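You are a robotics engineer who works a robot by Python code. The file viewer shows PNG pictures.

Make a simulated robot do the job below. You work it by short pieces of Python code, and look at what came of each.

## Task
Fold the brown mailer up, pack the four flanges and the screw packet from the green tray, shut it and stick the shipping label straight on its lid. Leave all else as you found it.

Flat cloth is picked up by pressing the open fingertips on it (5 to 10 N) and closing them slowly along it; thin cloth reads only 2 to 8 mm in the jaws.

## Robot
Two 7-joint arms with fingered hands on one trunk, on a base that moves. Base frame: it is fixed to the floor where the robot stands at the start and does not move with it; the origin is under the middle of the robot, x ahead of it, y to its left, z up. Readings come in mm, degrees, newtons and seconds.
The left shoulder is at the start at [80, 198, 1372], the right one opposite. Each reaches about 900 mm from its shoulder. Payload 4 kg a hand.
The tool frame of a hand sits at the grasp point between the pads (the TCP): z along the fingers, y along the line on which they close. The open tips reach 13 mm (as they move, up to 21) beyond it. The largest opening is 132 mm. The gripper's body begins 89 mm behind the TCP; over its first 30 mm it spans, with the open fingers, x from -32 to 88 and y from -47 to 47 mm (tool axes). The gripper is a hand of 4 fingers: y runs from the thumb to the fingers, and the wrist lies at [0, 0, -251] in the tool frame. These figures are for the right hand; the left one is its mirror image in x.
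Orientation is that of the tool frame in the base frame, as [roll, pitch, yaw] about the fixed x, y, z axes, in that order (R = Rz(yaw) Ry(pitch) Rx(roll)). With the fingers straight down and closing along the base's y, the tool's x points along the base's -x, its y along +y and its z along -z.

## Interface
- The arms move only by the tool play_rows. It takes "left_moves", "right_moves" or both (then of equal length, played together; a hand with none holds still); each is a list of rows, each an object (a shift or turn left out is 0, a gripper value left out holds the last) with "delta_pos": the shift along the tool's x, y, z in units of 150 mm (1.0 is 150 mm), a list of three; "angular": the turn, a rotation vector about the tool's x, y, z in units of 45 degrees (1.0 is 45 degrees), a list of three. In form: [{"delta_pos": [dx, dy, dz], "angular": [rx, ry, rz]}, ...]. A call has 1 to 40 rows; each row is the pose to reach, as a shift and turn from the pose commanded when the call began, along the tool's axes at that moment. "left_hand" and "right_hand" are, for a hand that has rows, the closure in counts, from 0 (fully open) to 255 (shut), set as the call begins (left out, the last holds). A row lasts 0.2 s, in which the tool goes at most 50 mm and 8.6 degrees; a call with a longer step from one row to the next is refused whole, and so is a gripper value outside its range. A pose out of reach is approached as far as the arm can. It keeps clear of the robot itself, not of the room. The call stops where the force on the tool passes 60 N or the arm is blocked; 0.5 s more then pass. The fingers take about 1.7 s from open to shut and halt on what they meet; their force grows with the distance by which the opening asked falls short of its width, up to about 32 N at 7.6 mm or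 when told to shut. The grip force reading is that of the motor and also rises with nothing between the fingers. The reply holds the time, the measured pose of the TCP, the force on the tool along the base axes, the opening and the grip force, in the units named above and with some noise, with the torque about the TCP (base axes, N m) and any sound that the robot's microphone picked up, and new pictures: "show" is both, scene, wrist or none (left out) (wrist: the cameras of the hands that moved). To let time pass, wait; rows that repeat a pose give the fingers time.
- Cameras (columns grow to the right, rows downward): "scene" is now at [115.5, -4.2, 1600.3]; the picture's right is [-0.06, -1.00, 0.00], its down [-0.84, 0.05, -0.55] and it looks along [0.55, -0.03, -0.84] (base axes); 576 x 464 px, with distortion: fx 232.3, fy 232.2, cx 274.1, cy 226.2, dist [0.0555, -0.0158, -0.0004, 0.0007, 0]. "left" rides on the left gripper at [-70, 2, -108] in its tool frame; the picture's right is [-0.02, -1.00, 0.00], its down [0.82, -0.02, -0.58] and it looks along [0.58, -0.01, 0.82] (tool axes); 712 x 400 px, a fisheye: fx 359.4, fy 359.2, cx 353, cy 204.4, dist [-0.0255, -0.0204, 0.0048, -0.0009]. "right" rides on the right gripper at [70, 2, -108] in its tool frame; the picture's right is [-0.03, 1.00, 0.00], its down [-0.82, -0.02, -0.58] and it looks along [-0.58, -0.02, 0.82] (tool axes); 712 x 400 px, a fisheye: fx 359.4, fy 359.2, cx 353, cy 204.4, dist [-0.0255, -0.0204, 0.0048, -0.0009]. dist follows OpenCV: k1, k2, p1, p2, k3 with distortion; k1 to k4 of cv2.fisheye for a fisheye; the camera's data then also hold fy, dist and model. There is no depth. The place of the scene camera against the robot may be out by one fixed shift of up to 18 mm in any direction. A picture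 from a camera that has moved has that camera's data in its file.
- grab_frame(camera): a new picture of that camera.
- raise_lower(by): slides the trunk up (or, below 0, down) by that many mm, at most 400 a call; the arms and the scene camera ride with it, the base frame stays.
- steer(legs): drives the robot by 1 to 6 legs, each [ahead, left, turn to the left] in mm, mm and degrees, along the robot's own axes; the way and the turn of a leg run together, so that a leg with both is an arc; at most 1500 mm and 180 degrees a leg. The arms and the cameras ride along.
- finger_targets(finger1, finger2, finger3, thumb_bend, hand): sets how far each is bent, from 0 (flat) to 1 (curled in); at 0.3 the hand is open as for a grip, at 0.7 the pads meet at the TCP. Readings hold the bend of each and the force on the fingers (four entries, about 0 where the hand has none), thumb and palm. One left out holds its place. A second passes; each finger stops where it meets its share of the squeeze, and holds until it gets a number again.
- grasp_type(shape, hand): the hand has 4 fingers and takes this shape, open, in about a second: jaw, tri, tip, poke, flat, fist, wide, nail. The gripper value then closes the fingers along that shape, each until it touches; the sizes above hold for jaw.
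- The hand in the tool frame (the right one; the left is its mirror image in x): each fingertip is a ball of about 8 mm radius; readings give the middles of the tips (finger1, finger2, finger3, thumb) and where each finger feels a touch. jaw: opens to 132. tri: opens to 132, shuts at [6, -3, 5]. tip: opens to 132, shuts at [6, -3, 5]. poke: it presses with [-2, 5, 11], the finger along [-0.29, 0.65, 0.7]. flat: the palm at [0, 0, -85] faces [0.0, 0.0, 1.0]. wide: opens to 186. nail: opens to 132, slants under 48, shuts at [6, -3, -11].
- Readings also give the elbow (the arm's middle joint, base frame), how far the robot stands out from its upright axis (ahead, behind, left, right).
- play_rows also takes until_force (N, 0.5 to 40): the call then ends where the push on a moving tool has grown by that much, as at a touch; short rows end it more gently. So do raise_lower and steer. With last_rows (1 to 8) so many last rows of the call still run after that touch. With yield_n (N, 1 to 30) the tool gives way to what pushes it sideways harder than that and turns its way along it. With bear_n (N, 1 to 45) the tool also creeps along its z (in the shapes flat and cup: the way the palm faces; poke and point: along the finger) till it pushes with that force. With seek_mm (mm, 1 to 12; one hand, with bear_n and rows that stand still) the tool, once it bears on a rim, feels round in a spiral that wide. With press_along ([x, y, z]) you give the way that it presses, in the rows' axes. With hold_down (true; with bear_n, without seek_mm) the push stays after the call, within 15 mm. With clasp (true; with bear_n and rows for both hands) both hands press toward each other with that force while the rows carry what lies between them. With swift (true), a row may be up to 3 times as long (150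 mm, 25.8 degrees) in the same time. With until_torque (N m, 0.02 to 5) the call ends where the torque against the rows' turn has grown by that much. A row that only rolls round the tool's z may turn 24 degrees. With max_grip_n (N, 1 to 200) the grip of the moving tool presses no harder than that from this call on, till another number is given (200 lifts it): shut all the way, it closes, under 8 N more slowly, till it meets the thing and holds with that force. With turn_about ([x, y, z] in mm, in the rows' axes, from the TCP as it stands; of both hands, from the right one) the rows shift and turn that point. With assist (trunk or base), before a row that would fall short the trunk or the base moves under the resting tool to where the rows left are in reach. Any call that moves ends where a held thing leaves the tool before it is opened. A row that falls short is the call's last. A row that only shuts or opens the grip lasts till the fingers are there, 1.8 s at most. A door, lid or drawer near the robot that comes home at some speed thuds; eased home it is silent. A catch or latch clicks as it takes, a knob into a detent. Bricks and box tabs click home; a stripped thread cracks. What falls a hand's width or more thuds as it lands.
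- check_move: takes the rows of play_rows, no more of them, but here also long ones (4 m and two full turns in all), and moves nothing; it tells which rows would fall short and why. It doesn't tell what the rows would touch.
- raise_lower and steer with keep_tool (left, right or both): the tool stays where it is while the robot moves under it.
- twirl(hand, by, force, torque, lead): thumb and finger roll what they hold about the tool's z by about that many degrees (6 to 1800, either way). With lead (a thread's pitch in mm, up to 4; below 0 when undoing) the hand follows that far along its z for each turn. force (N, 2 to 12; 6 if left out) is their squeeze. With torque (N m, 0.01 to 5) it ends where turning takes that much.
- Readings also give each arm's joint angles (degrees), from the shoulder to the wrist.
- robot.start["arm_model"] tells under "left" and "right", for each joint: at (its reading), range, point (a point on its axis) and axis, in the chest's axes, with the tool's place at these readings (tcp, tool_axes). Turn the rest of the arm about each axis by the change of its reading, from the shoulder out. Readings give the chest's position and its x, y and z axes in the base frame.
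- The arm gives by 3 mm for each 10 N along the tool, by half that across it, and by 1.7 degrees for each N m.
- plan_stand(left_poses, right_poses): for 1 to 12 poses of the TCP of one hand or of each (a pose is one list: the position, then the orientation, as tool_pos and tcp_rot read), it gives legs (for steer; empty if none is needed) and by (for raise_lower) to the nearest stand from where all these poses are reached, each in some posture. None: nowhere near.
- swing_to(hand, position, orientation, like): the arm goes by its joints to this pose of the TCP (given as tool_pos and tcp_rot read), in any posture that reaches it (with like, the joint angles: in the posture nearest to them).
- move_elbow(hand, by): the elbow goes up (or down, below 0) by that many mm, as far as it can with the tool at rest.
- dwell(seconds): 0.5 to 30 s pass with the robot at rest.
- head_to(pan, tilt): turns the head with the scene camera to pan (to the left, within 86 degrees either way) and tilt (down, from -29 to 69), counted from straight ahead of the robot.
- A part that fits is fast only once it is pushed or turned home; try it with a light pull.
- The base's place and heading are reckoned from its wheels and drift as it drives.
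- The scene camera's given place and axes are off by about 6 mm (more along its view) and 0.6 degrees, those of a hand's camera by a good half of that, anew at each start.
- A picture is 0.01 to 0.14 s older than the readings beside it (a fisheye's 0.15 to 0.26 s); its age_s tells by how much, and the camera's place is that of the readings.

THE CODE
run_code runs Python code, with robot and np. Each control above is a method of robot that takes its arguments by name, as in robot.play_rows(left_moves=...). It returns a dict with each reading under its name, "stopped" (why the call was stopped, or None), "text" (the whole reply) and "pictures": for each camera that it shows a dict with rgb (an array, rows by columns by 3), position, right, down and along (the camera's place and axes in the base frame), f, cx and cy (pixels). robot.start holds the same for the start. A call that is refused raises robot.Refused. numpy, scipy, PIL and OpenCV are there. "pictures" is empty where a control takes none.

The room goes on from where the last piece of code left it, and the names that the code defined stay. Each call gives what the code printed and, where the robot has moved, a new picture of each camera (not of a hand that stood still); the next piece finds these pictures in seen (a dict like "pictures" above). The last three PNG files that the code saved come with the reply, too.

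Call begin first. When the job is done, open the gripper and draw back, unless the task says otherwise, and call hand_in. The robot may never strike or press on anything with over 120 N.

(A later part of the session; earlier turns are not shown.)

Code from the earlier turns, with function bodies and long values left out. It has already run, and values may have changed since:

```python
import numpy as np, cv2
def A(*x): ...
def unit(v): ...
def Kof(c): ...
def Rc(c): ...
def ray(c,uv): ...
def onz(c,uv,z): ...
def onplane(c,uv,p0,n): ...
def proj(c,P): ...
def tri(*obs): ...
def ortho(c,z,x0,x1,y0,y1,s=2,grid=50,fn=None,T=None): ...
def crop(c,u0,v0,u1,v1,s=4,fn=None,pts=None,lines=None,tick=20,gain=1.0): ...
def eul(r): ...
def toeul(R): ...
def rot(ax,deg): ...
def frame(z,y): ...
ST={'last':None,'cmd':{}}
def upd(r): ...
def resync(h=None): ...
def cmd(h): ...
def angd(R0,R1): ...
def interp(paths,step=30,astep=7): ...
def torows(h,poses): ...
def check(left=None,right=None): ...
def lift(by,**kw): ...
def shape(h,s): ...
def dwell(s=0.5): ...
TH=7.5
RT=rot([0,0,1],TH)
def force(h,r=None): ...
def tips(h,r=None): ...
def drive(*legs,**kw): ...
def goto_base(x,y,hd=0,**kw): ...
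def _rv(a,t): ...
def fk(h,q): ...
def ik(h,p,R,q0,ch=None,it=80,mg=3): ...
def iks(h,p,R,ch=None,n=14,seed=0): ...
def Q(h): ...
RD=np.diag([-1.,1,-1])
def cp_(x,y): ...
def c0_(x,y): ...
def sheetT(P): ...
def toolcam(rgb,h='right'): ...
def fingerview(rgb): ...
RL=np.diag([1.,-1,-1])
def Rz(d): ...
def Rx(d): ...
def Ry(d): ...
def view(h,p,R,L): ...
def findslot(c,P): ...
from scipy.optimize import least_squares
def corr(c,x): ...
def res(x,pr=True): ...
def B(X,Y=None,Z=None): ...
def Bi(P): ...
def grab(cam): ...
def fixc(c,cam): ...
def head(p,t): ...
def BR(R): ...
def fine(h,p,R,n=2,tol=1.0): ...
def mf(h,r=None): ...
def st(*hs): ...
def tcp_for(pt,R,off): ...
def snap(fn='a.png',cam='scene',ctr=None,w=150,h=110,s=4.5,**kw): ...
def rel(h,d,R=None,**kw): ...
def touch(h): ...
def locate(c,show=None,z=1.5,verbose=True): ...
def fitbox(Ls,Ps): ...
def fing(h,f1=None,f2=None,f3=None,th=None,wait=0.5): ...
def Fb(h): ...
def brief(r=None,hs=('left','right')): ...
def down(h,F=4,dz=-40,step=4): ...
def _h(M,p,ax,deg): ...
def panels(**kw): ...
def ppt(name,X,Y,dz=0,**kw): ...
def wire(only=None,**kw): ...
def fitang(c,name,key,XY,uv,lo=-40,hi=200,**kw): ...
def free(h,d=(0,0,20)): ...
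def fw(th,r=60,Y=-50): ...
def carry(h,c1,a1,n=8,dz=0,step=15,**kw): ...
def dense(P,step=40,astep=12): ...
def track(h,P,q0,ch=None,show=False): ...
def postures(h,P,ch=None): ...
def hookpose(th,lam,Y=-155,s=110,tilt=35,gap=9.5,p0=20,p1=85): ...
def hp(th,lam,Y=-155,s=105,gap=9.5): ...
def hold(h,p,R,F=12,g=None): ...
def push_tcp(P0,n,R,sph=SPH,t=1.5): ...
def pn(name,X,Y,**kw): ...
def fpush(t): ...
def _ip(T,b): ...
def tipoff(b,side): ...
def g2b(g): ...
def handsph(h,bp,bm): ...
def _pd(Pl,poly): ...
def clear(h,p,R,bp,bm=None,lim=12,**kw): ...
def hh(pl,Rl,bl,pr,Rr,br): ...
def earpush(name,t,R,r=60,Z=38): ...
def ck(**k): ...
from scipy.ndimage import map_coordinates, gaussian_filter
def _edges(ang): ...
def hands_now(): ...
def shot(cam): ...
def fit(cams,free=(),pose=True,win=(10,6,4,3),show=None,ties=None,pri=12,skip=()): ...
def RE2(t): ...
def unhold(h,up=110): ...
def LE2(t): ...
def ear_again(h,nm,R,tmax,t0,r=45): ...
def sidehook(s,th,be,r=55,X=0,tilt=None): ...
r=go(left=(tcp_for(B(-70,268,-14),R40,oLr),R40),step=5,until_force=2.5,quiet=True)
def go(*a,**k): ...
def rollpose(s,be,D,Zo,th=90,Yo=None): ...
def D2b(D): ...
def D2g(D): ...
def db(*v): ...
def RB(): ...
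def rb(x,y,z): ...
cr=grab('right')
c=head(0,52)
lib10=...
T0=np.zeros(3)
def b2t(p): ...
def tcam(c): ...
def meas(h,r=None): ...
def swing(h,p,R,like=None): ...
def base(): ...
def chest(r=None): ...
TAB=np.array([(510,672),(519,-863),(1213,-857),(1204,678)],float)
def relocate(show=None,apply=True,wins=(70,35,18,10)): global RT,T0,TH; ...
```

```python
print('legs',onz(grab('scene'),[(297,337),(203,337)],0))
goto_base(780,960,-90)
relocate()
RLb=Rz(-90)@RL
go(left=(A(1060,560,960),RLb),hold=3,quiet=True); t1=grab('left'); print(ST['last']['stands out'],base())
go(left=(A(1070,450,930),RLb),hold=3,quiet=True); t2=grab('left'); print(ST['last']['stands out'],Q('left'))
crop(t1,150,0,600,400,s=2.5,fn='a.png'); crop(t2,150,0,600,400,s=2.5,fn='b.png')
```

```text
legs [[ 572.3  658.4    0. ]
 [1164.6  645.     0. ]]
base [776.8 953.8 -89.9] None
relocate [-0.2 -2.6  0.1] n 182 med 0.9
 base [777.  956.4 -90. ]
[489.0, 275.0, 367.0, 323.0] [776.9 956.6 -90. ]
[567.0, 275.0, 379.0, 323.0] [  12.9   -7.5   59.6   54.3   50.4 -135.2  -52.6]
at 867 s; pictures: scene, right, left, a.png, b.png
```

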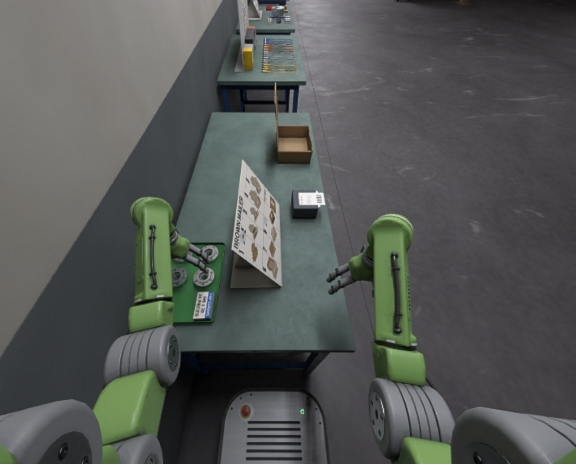

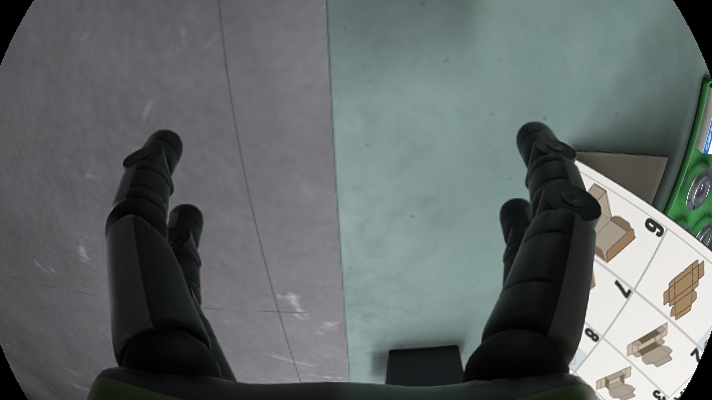

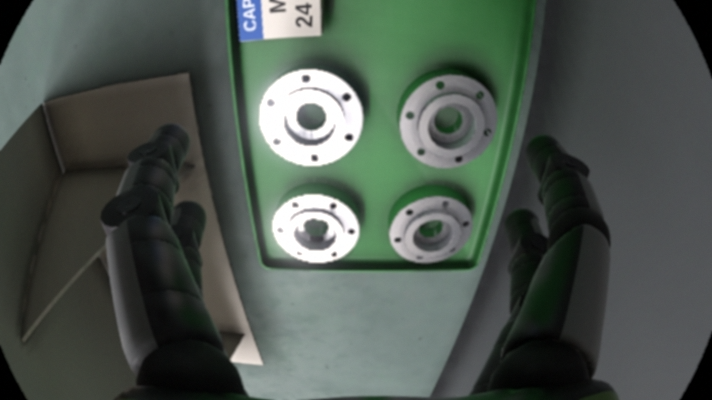

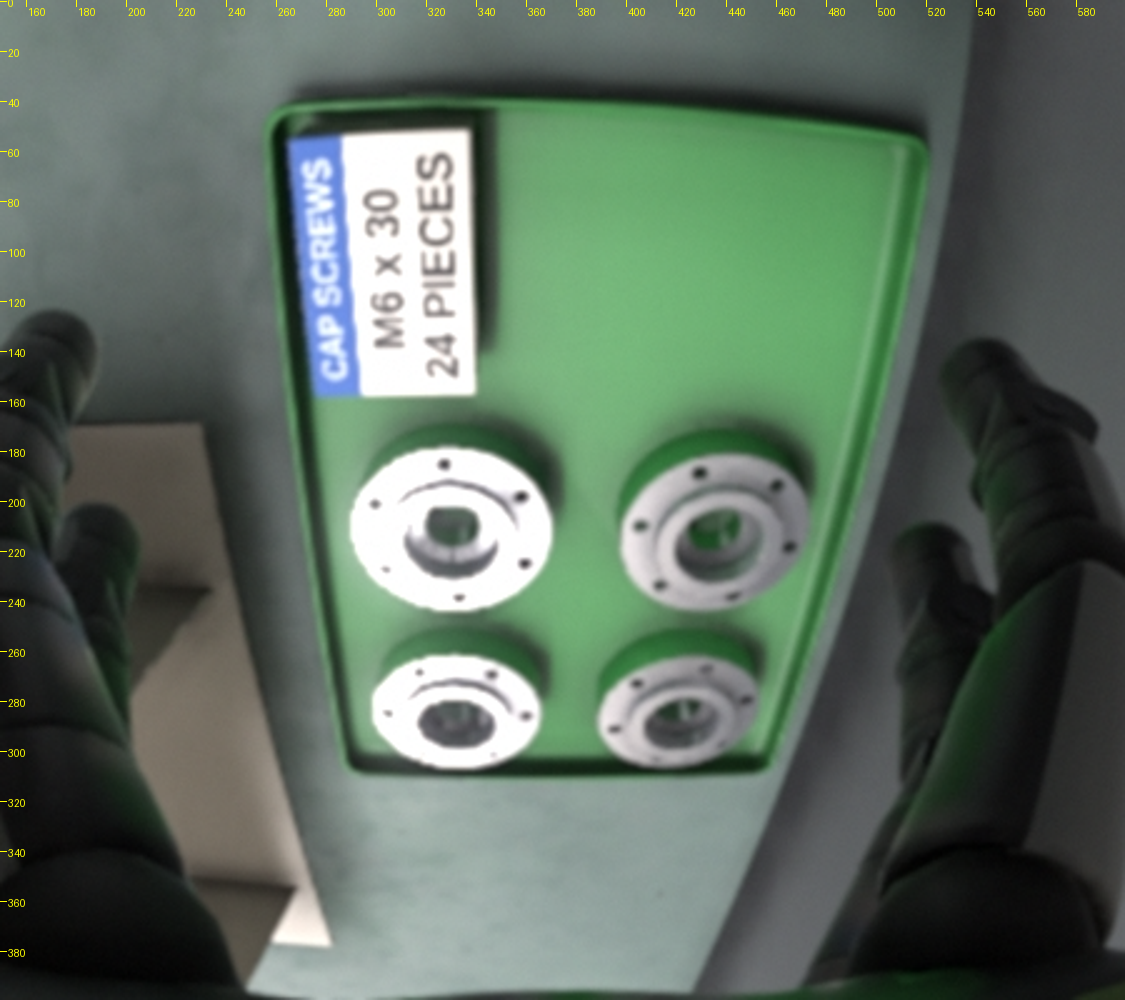

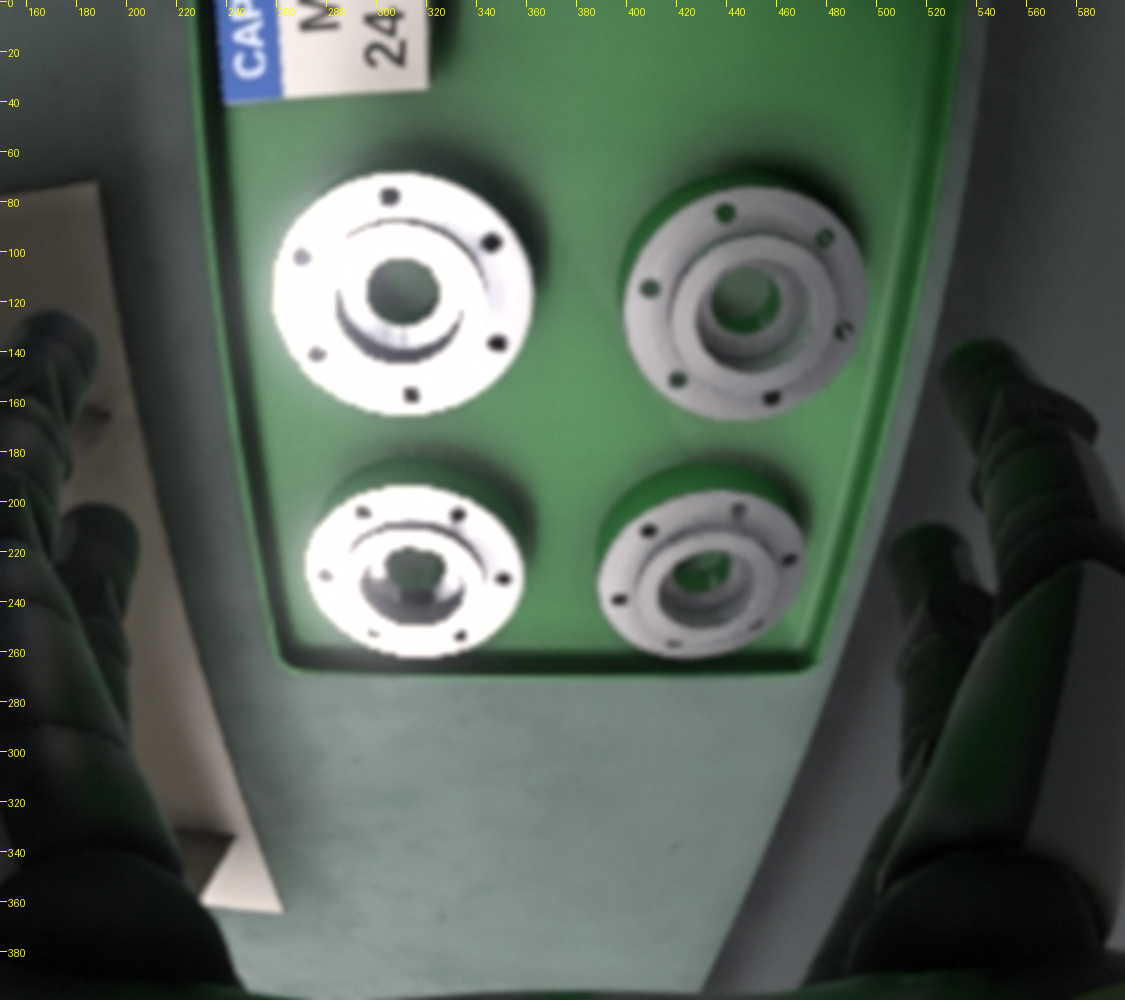

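```python
def c_(x,y): return (150+x/2.5-.5,y/2.5-.5)
pairs={'A h1':((444,464),(390,196)),'A h2':((521,497),(491,242)),'A h3':((525,563),(498,343)),'A h4':((459,597),(411,395)),'B h1':((700,472),(726,213)),'B h2':((641,525),(650,288)),'B h3':((660,584),(679,379)),'C h':((492,674),(458,515)),'D h':((637,683),(649,531)),
'box1':((476,394),(429,89)),'box2':((313,395),(223,105)),'trayTL':((350,772),(282,671)),'trayTR':((772,770),(818,670)),'sheetbase':((203,423),(98,182))}
for k,(a,b) in pairs.items(): print(k,tri((t1,c_(*a)),(t2,c_(*b))))
```

```text
A h1 (array([1036.7,  462.9,  807.1]), [1.0, 1.4])
A h2 (array([1064. ,  450.4,  808.5]), [0.8, 1.2])
A h3 (array([1066.4,  419.7,  807.8]), [0.8, 1.1])
A h4 (array([1041.2,  402.7,  808.4]), [0.7, 1.0])
B h1 (array([1127.7,  461.7,  807.2]), [0.6, 0.9])
B h2 (array([1108.5,  438.3,  807.8]), [0.6, 0.8])
B h3 (array([1119.4,  410.4,  808.3]), [0.9, 1.2])
C h (array([1054.6,  358.6,  806.9]), [0.7, 1.0])
D h (array([1116.6,  355. ,  808.5]), [0.6, 0.9])
box1 (array([1047.8,  493.3,  811.7]), [0.9, 1.2])
box2 (array([992.6, 491. , 808.7]), [1.0, 1.3])
trayTL (array([983. , 272.4, 795.8]), [0.1, 0.1])
trayTR (array([1194.5,  285.5,  804.5]), [0.3, 0.4])
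sheetbase (array([941.9, 467.1, 786.1]), [0.6, 0.8])
at 867 s; pictures: none, as the robot has not moved
```

```python
a=ortho(t1,808,940,1230,260,620,s=3,grid=20); b=ortho(t2,808,940,1230,260,620,s=3,grid=20)
a.save('a.png'); b.save('b.png')
print('wall/table edge',onz(t2,[c_(700,990),c_(850,640),c_(975,200)],780))
print('side bottom D',[onz(t2,c_(715,463),z) for z in (783,787,791)],'top',onz(t2,c_(715,490),808))
```

```text
wall/table edge [[1218.3  -74.7  780. ]
 [1218.4  278.   780. ]
 [1220.3  469.   780. ]]
side bottom D [array([1142.7,  365.9,  783. ]), array([1141.6,  368.4,  787. ]), array([1140.4,  370.9,  791. ])] top [1137.1  371.3  808. ]
at 867 s; pictures: a.png, b.png
```

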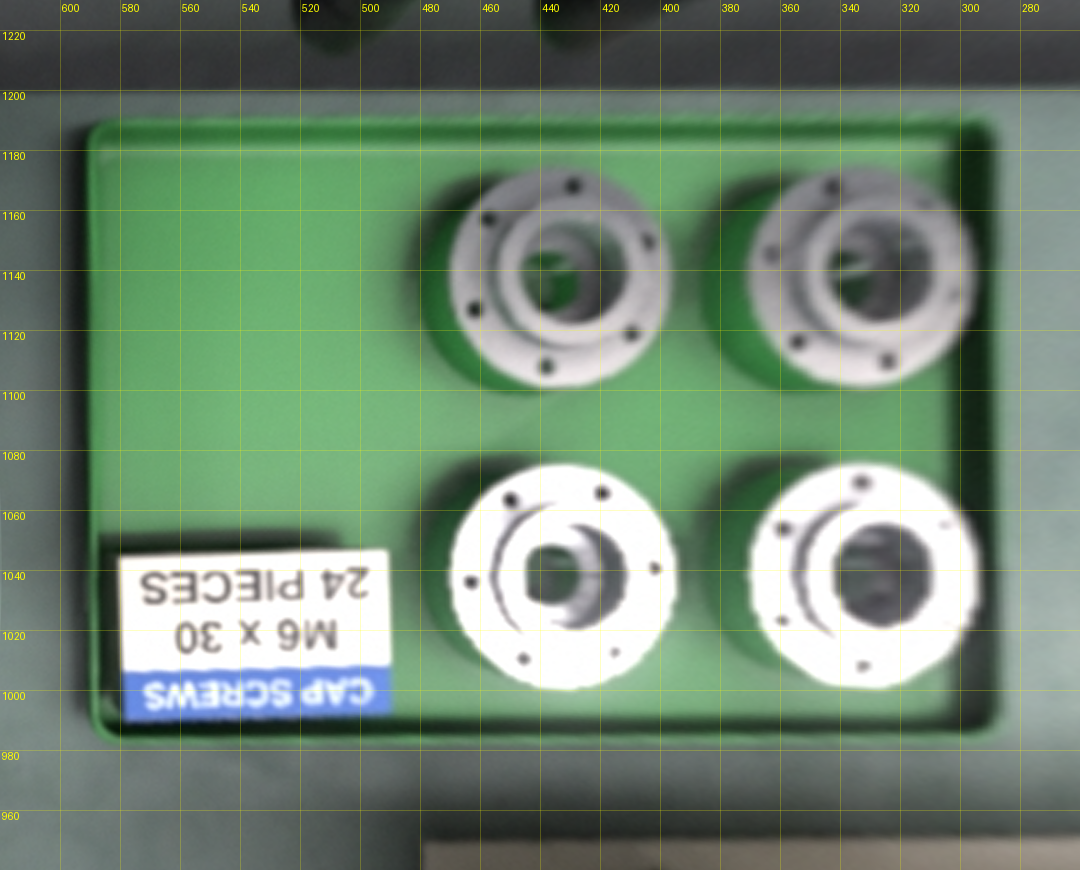

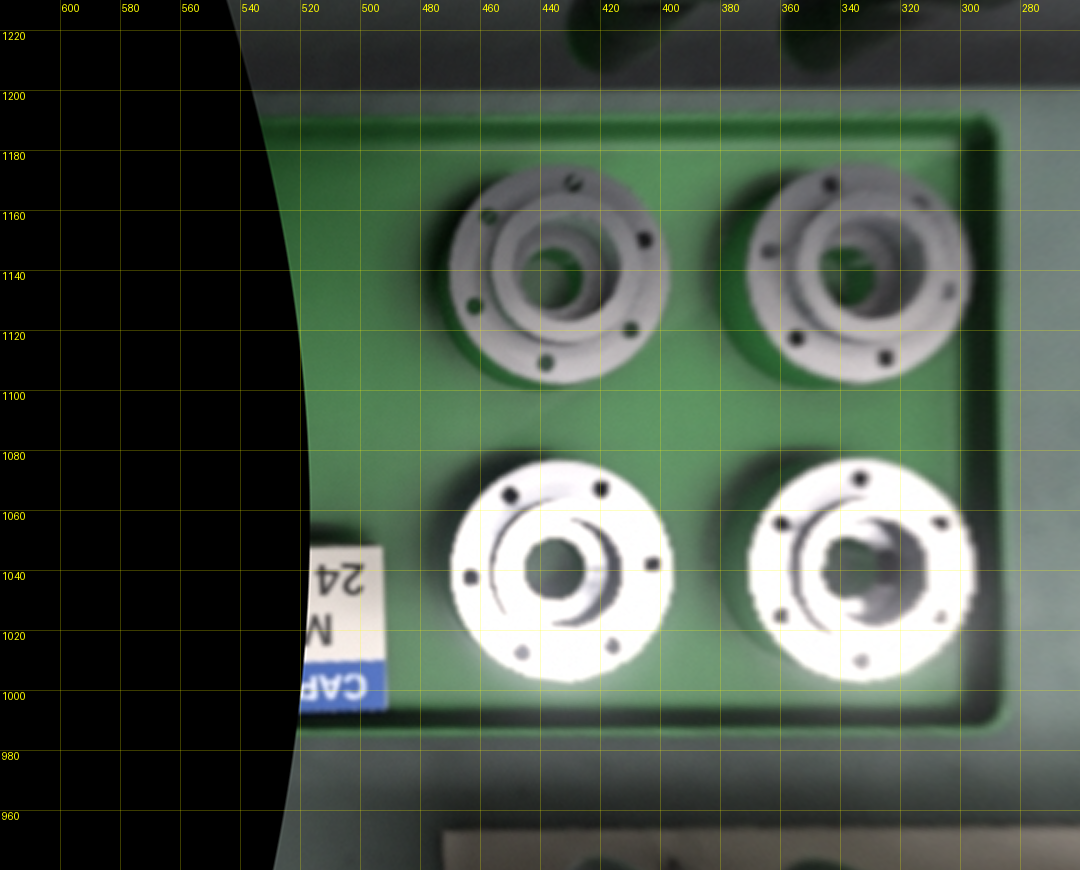

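```python
from PIL import Image
print(base()); brief()
c=shot('scene'); cl=shot('left')
Image.fromarray(c['rgb']).resize((1152,928),Image.LANCZOS).save('s.png')
Image.fromarray(cl['rgb']).resize((1424,800),Image.LANCZOS).save('l.png')
print(ST['last']['text'])
import inspect
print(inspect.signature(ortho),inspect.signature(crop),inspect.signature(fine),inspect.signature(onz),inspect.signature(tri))
```

```text
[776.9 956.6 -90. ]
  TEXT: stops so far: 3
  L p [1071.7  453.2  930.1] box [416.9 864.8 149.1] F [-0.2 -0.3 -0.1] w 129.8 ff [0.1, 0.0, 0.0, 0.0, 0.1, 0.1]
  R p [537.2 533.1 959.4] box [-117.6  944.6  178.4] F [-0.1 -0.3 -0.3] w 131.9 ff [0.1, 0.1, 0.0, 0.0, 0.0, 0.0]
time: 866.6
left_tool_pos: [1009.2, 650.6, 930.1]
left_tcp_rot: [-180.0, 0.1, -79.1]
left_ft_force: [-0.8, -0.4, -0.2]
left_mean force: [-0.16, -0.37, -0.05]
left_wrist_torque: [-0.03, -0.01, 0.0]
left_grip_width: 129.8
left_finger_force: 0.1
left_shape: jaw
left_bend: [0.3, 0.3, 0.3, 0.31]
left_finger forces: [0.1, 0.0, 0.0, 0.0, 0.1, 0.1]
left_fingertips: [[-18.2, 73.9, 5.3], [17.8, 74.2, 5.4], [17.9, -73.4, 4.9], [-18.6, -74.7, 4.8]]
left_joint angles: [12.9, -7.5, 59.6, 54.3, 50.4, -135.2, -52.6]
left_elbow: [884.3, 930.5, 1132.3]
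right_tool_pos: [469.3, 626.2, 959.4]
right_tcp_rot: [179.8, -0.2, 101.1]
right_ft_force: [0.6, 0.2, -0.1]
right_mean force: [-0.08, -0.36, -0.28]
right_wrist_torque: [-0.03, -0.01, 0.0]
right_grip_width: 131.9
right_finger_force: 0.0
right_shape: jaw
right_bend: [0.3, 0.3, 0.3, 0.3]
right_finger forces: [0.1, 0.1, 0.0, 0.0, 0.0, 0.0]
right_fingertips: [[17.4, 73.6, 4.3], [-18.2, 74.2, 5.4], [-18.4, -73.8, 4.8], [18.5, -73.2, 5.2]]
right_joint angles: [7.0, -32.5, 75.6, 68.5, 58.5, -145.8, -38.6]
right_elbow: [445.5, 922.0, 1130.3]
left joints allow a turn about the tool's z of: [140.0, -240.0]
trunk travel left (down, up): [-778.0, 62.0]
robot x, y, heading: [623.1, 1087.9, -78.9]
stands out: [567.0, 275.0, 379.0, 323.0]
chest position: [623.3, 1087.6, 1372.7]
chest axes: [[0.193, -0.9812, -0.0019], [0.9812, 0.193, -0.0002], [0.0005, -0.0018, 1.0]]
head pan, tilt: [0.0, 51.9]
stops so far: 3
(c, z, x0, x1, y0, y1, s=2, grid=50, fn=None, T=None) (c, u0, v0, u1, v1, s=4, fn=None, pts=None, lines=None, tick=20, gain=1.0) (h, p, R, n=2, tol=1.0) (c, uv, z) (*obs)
at 867 s; pictures: s.png, l.png
```

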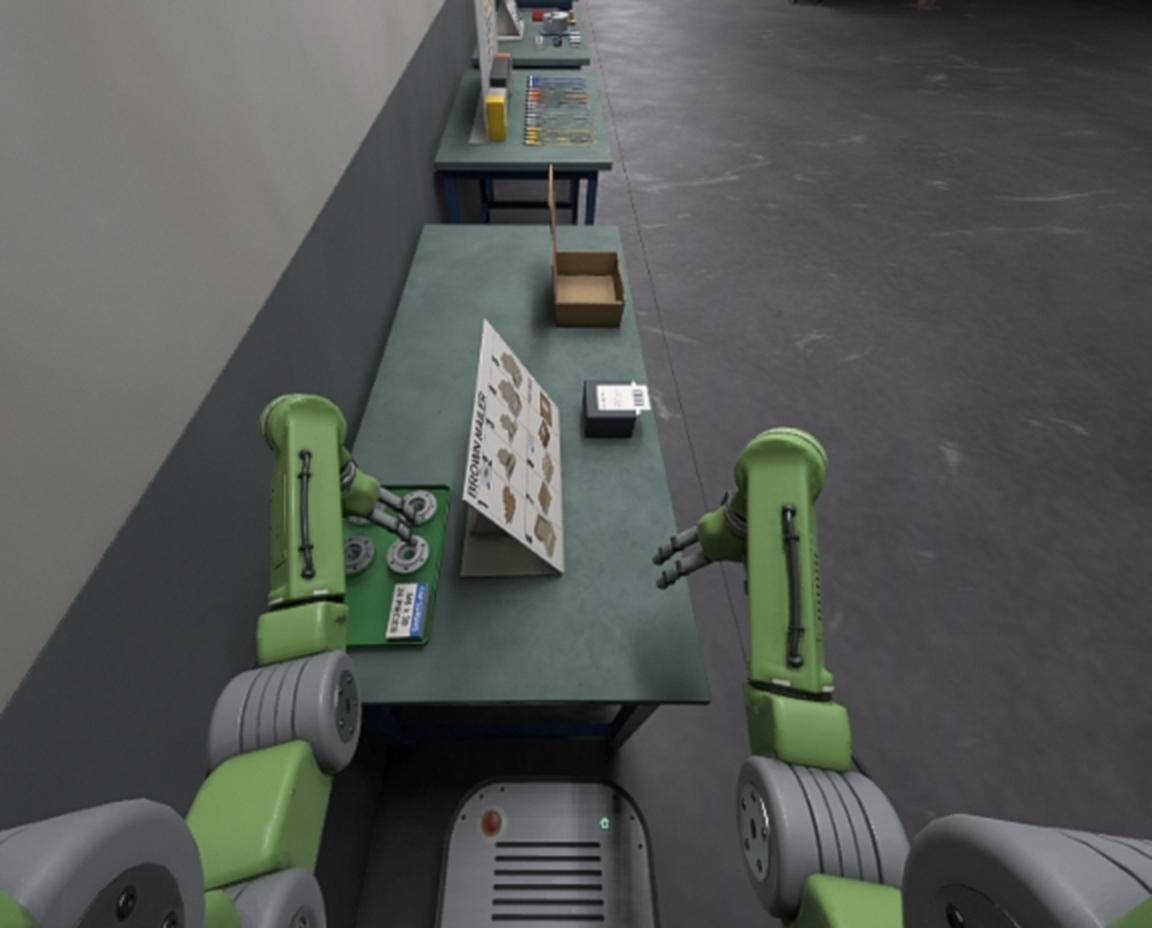

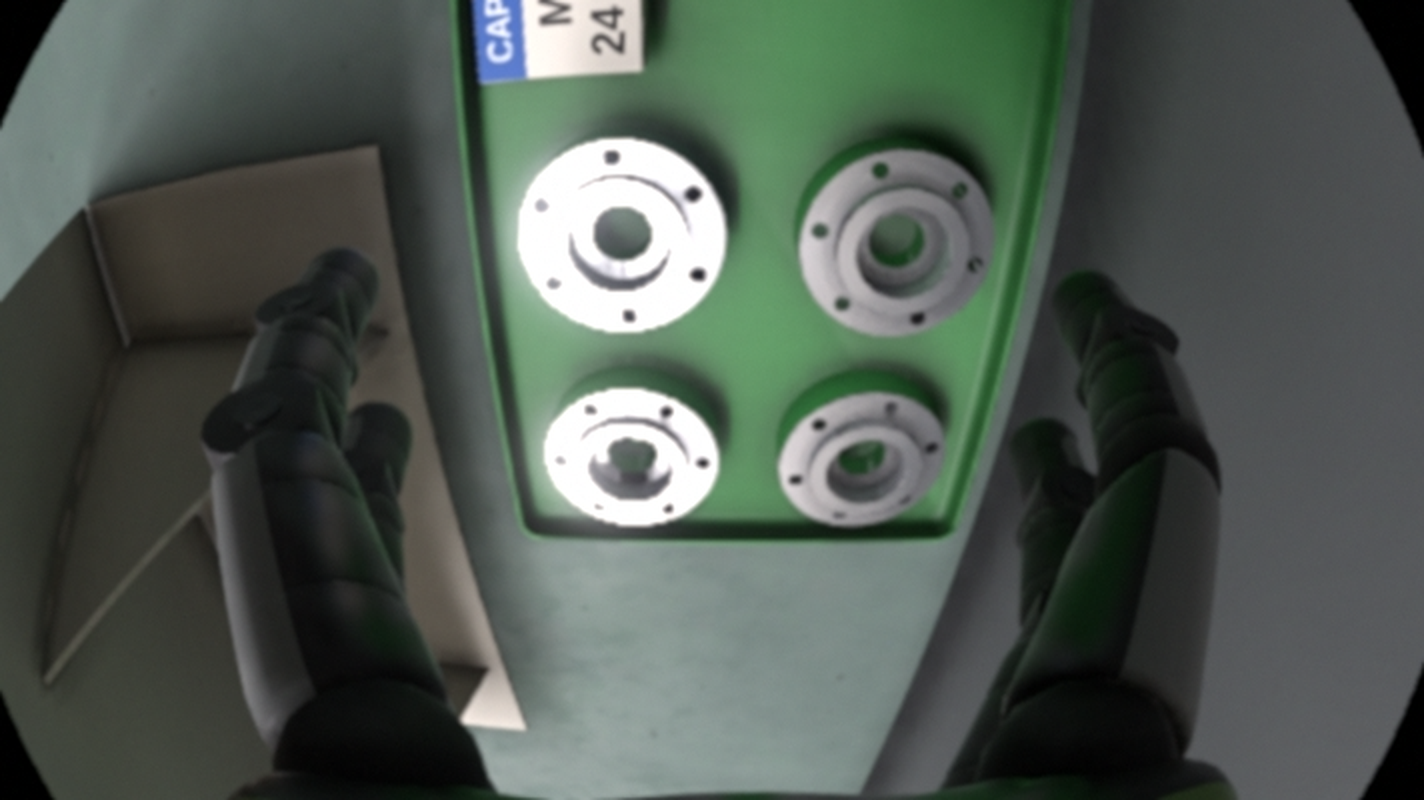

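```python
c0=cl
go(left=(A(1075,560,865),RLb),hold=3,lg=0)
c1=shot('left')
crop(c1,180,100,560,380,s=3.5,fn='a.png')
go(left=(A(1075,430,865),RLb),hold=3)
c2=shot('left')
crop(c2,130,20,600,380,s=3,fn='b.png')
ortho(c2,808,970,1230,260,520,s=4,grid=20,fn='c.png')
```

```text
TEXT: stops so far: 3
  L p [1077.1  559.7  863.3] box [422.3 971.3  82.3] F [-0.1  0.  -0.2] w 129.8 ff [0.0, 0.0, 0.1, 0.1, 0.1, 0.0]
  TEXT: stops so far: 3
  L p [1075.9  428.9  865.2] box [421.1 840.4  84.2] F [-0.3 -0.4 -0.3] w 129.8 ff [0.1, 0.0, 0.0, 0.1, 0.0, 0.0]
at 870 s; pictures: scene, left, a.png, b.png, c.png
```

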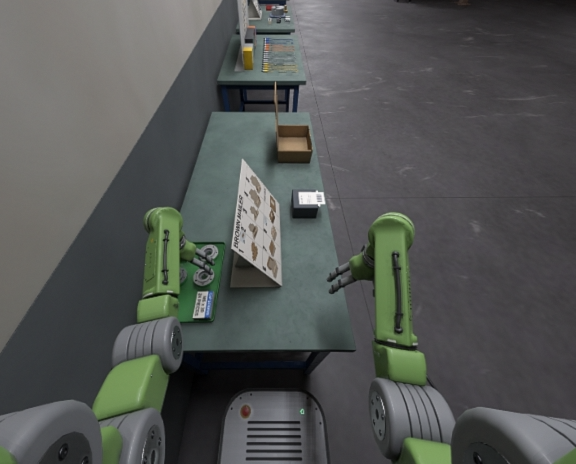

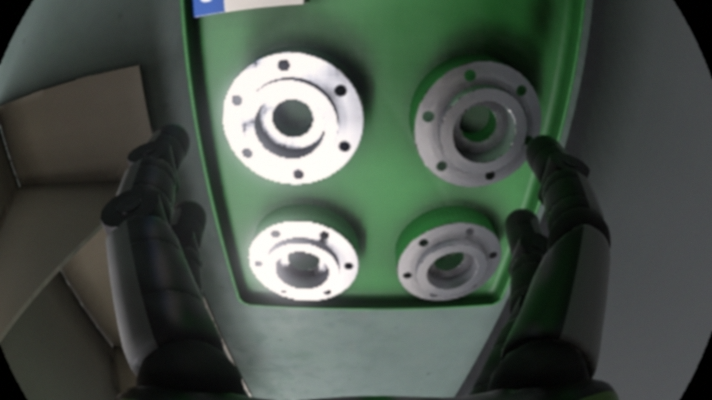

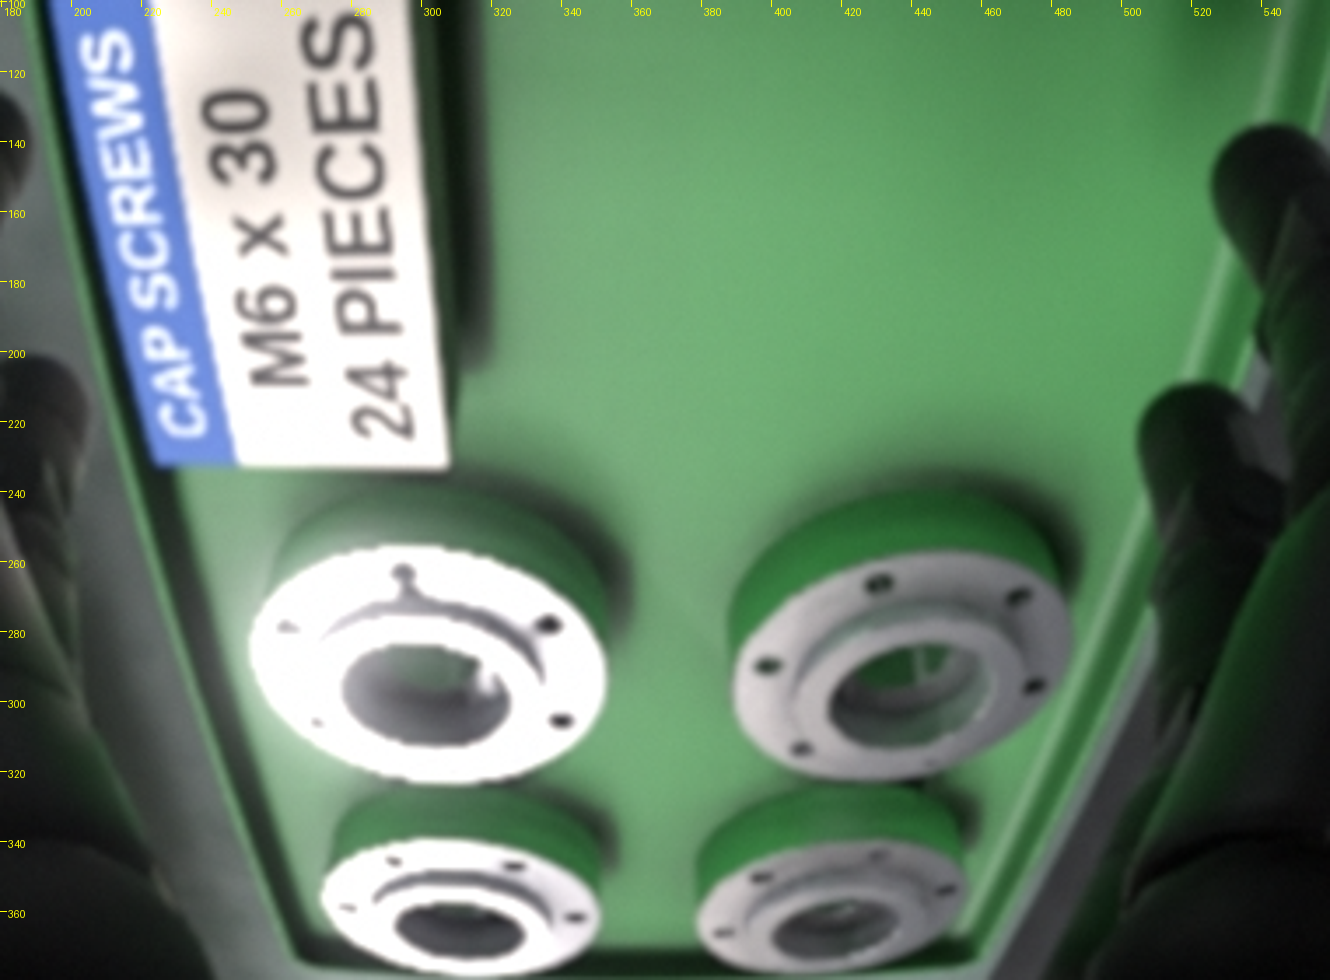

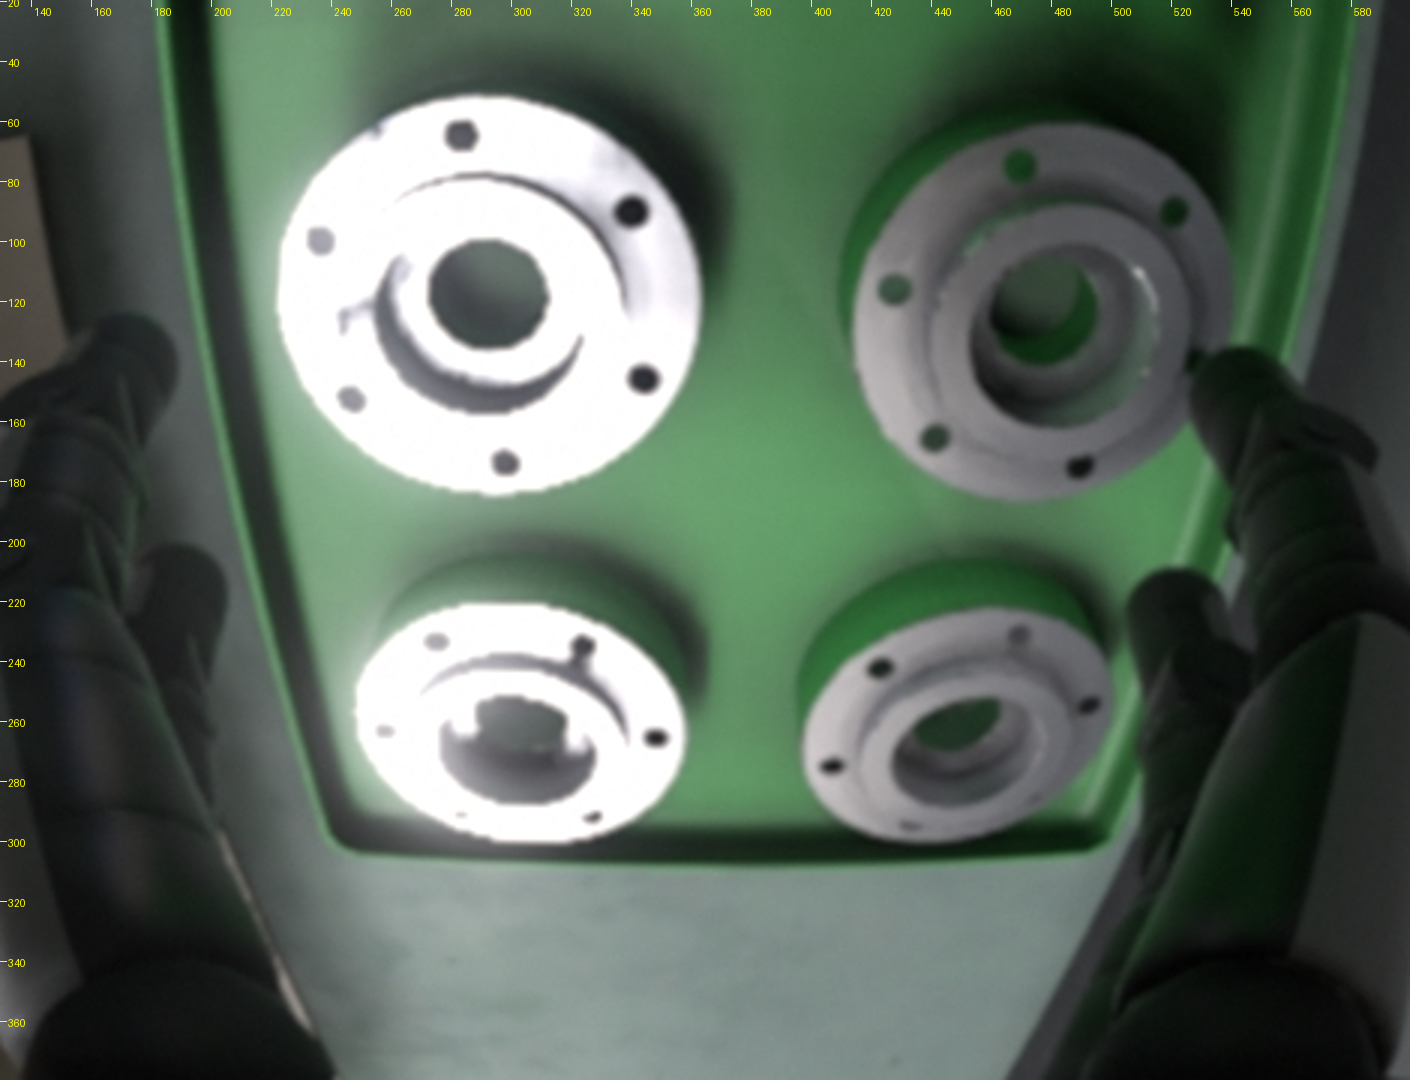

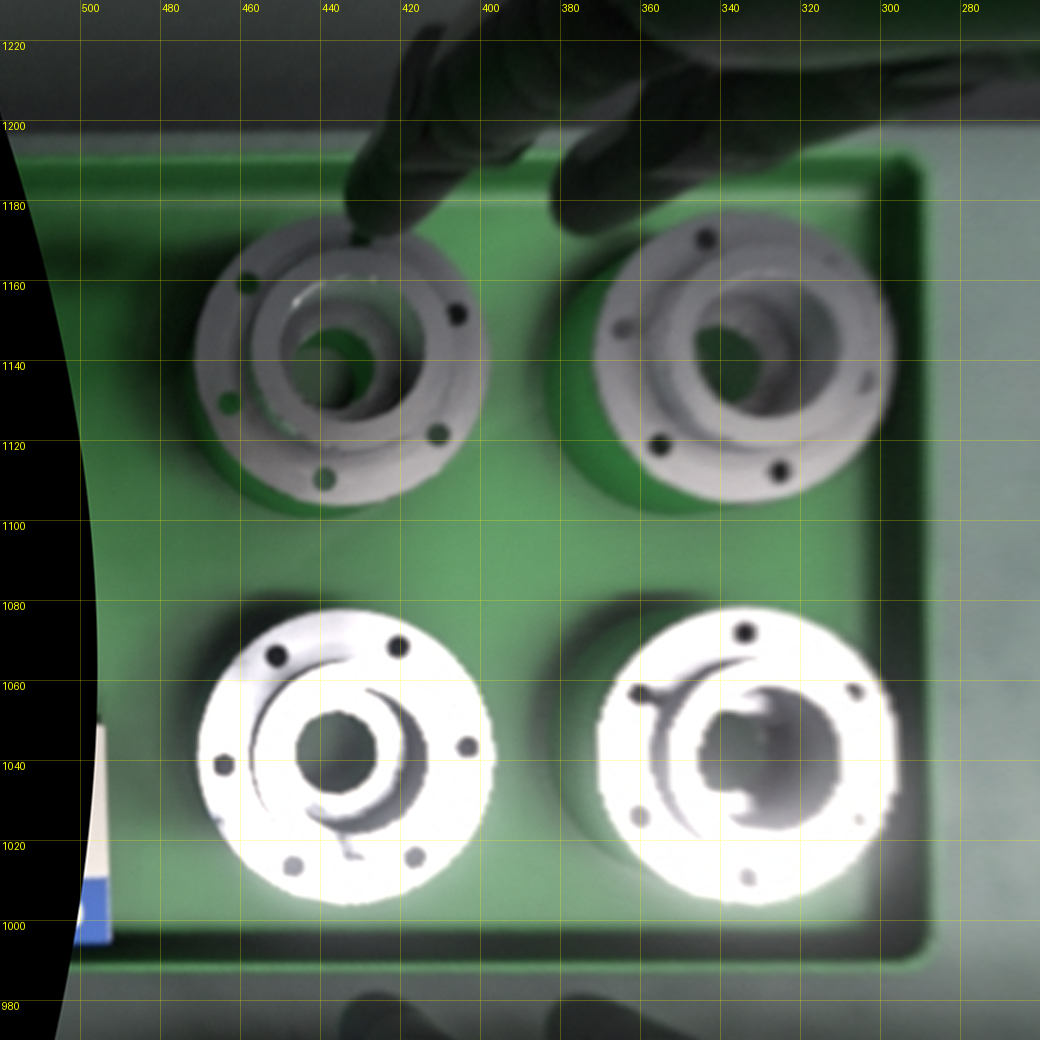

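```python
u1=lambda x,y:(180+x/3.5,100+y/3.5); u2=lambda x,y:(130+x/3,20+y/3)
for a,b in [((403,572),(461,135)),((548,624),(631,212)),((560,721),(643,379)),((879,584),(1019,165)),((768,666),(894,290)),((801,749),(935,438)),((1019,597),(1174,211)),((514,866),(583,646)),((576,917),(655,737)),((762,878),(880,668))]:
    print(tri((c1,u1(*a)),(c2,u2(*b))))
print('rim corners',tri((c1,u1(296,962)),(c2,u2(332,842))),tri((c1,u1(985,962)),(c2,u2(1118,846))))
print('floor corner',tri((c1,u1(318,944)),(c2,u2(364,822))),tri((c1,u1(958,944)),(c2,u2(1080,824))))
for z in (783,785,787): print(z,'A near bottom',onz(c1,u1(405,484),z),'B',onz(c1,u1(905,490),z),'C',onz(c2,u2(520,556),z), 'floor edge',onz(c2,u2(730,826),z))
for z in (795,800,805): print(z,'rim',onz(c2,u2(730,862),z),onz(c1,u1(640,972),z),onz(c2,u2(208,400),z))
print('packet',tri((c1,u1(448,466)),(c2,(304,3.5))),tri((c1,u1(155,466)),(c2,(194,17))))
ortho(c1,810,960,1120,440,640,s=5,grid=20,fn='c.png')
```

```text
(array([1038.2,  463.1,  804.1]), [0.1, 0.1])
(array([1066. ,  449.4,  803.9]), [0.0, 0.0])
(array([1068.4,  418.4,  804. ]), [0.1, 0.1])
(array([1130.5,  461.9,  804.4]), [0.0, 0.0])
(array([1111.4,  437.1,  803.8]), [0.0, 0.1])
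(array([1122.5,  408.2,  804. ]), [0.4, 0.6])
(array([1161.3,  457.2,  804.2]), [0.1, 0.2])
(array([1056.3,  355.5,  803. ]), [0.0, 0.0])
(array([1072.1,  328.4,  802.7]), [0.2, 0.2])
(array([1120.2,  351. ,  803.6]), [0.0, 0.1])
rim corners (array([984.2, 275.6, 795.9]), [0.3, 0.4]) (array([1203.2,  276.7,  796.6]), [0.8, 1.1])
floor corner (array([991.1, 275.6, 788.1]), [0.4, 0.5]) (array([1194.3,  276.9,  788.2]), [0.2, 0.2])
783 A near bottom [1036.3  467.3  783. ] B [1138.7  467.8  783. ] C [1041.2  364.2  783. ] floor edge [1093.1  273.8  783. ]
785 A near bottom [1036.7  469.1  785. ] B [1138.   469.5  785. ] C [1041.5  365.6  785. ] floor edge [1092.9  276.2  785. ]
787 A near bottom [1037.1  470.8  787. ] B [1137.3  471.3  787. ] C [1041.8  367.   787. ] floor edge [1092.7  278.5  787. ]
795 rim [1092.8  272.7  795. ] [1091.9  279.1  795. ] [980.6 409.8 795. ]
800 rim [1092.2  279.1  800. ] [1091.4  288.9  800. ] [983.1 412.3 800. ]
805 rim [1091.6  285.4  805. ] [1090.9  298.8  805. ] [985.6 414.9 805. ]
packet (array([1049.2,  494.1,  808.8]), [0.1, 0.1]) (array([995.4, 492.6, 809.8]), [0.0, 0.0])
at 870 s; pictures: c.png
```

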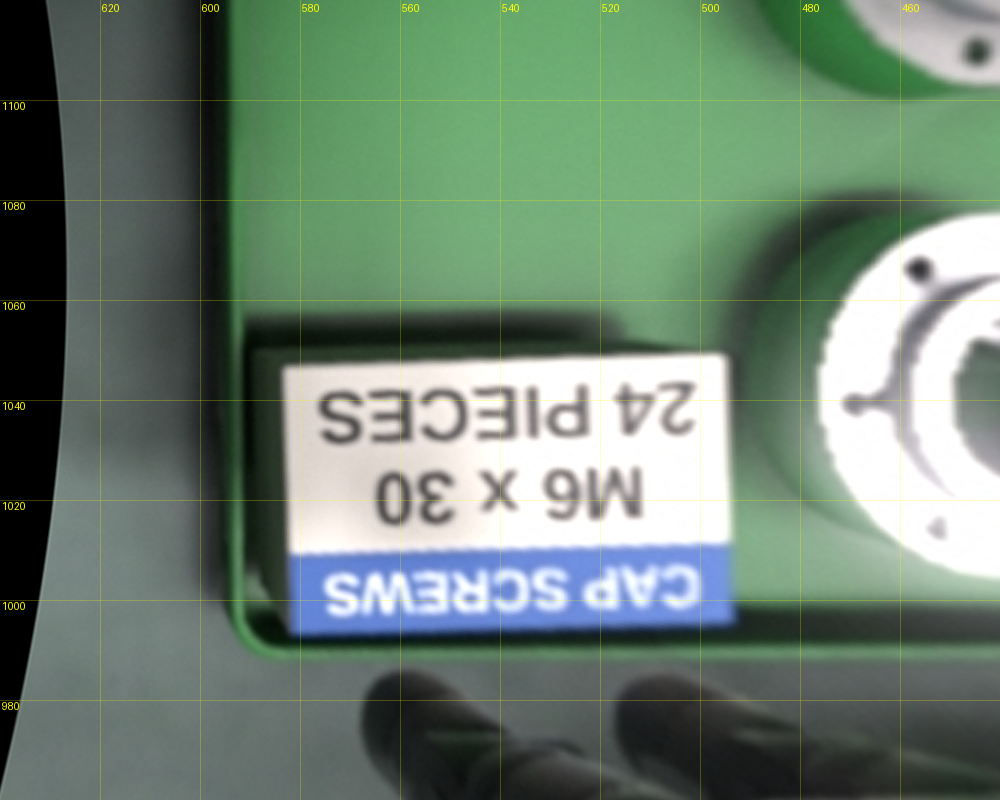

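```python
go(right=(A(430,620,980),None),quiet=True)
Rp=Rz(1.5)@RLb
go(left=(A(1021,537,850),Rp),lg=95,hold=4)
fine('left',A(1021,537,830),Rp)
c=shot('left'); crop(c,150,60,560,330,s=3,fn='a.png')
print(tips('left'))
r=go(left=(cmd('left')[0]+A(0,0,-18),Rp),until_force=3,step=3,pre=False); print(r['stopped'],tips('left'))
```

```text
PRECHECK (3 rows): ["right hand would fall short: row 3 (row 3: the arm would meet the robot's body; short by 8.0 mm and 0.0 degrees; another posture of the arm reaches the last pose; with assist the robot looks for a place from which the rows are in reach)"]
Traceback (most recent call last):
  File "code99", line 1, in <module>
    go(right=(A(430,620,980),None),quiet=True)
    ~~^^^^^^^^^^^^^^^^^^^^^^^^^^^^^^^^^^^^^^^^
  File "code70", line 4, in go
    r=_go2(*a,**k)
  File "code48", line 12, in go
    print('PRECHECK (%d rows):'%len(idx),[l for l in r['text'].split('\n') if 'fingertips' not in l]); raise RuntimeError('precheck')
                                                                                                       ^^^^^^^^^^^^^^^^^^^^^^^^^^^^^^
RuntimeError: precheck
at 870 s; pictures: scene
```

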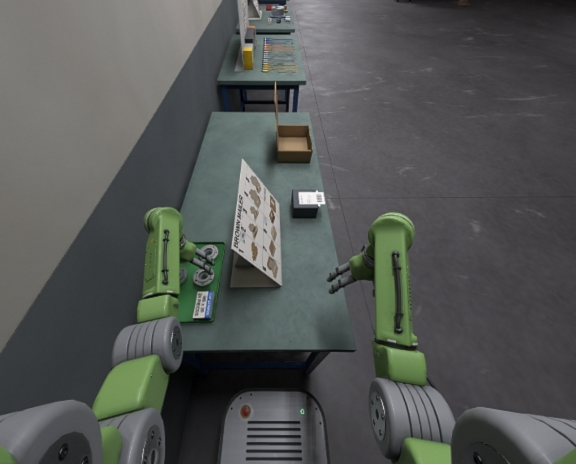

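```python
go(right=(A(400,540,930),None),quiet=True)
Rp=Rz(1.5)@RLb
go(left=(A(1021,537,850),Rp),lg=95,hold=4)
fine('left',A(1021,537,830),Rp)
c=shot('left'); crop(c,150,60,560,330,s=3,fn='a.png')
print(tips('left'))
r=go(left=(cmd('left')[0]+A(0,0,-18),Rp),until_force=3,step=3,pre=False); print(r['stopped'],tips('left'))
```

```text
TEXT: stops so far: 3
  L p [1020.4  536.7  851.1] box [365.6 948.3  70.1] F [-0.1  0.5 -0.1] w 80.7 ff [0.0, 0.1, 0.0, 0.0, 0.0, 0.1]
[[ 972.3  552.6  824.9]
 [ 973.5  517.6  823.4]
 [1071.2  520.   823.9]
 [1070.2  554.9  824.1]]
  TEXT: stops so far: 3
  L p [1022.   536.1  811.7] box [367.2 947.7  30.7] F [-0.2  0.1  0.1] w 80.7 ff [0.0, 0.0, 0.0, 0.0, 0.1, 0.0]
None [[ 972.9  552.4  807.3]
 [ 974.1  517.4  805.9]
 [1071.8  519.8  806.5]
 [1070.8  554.7  806.6]]
at 877 s; pictures: scene, right, left, a.png
```

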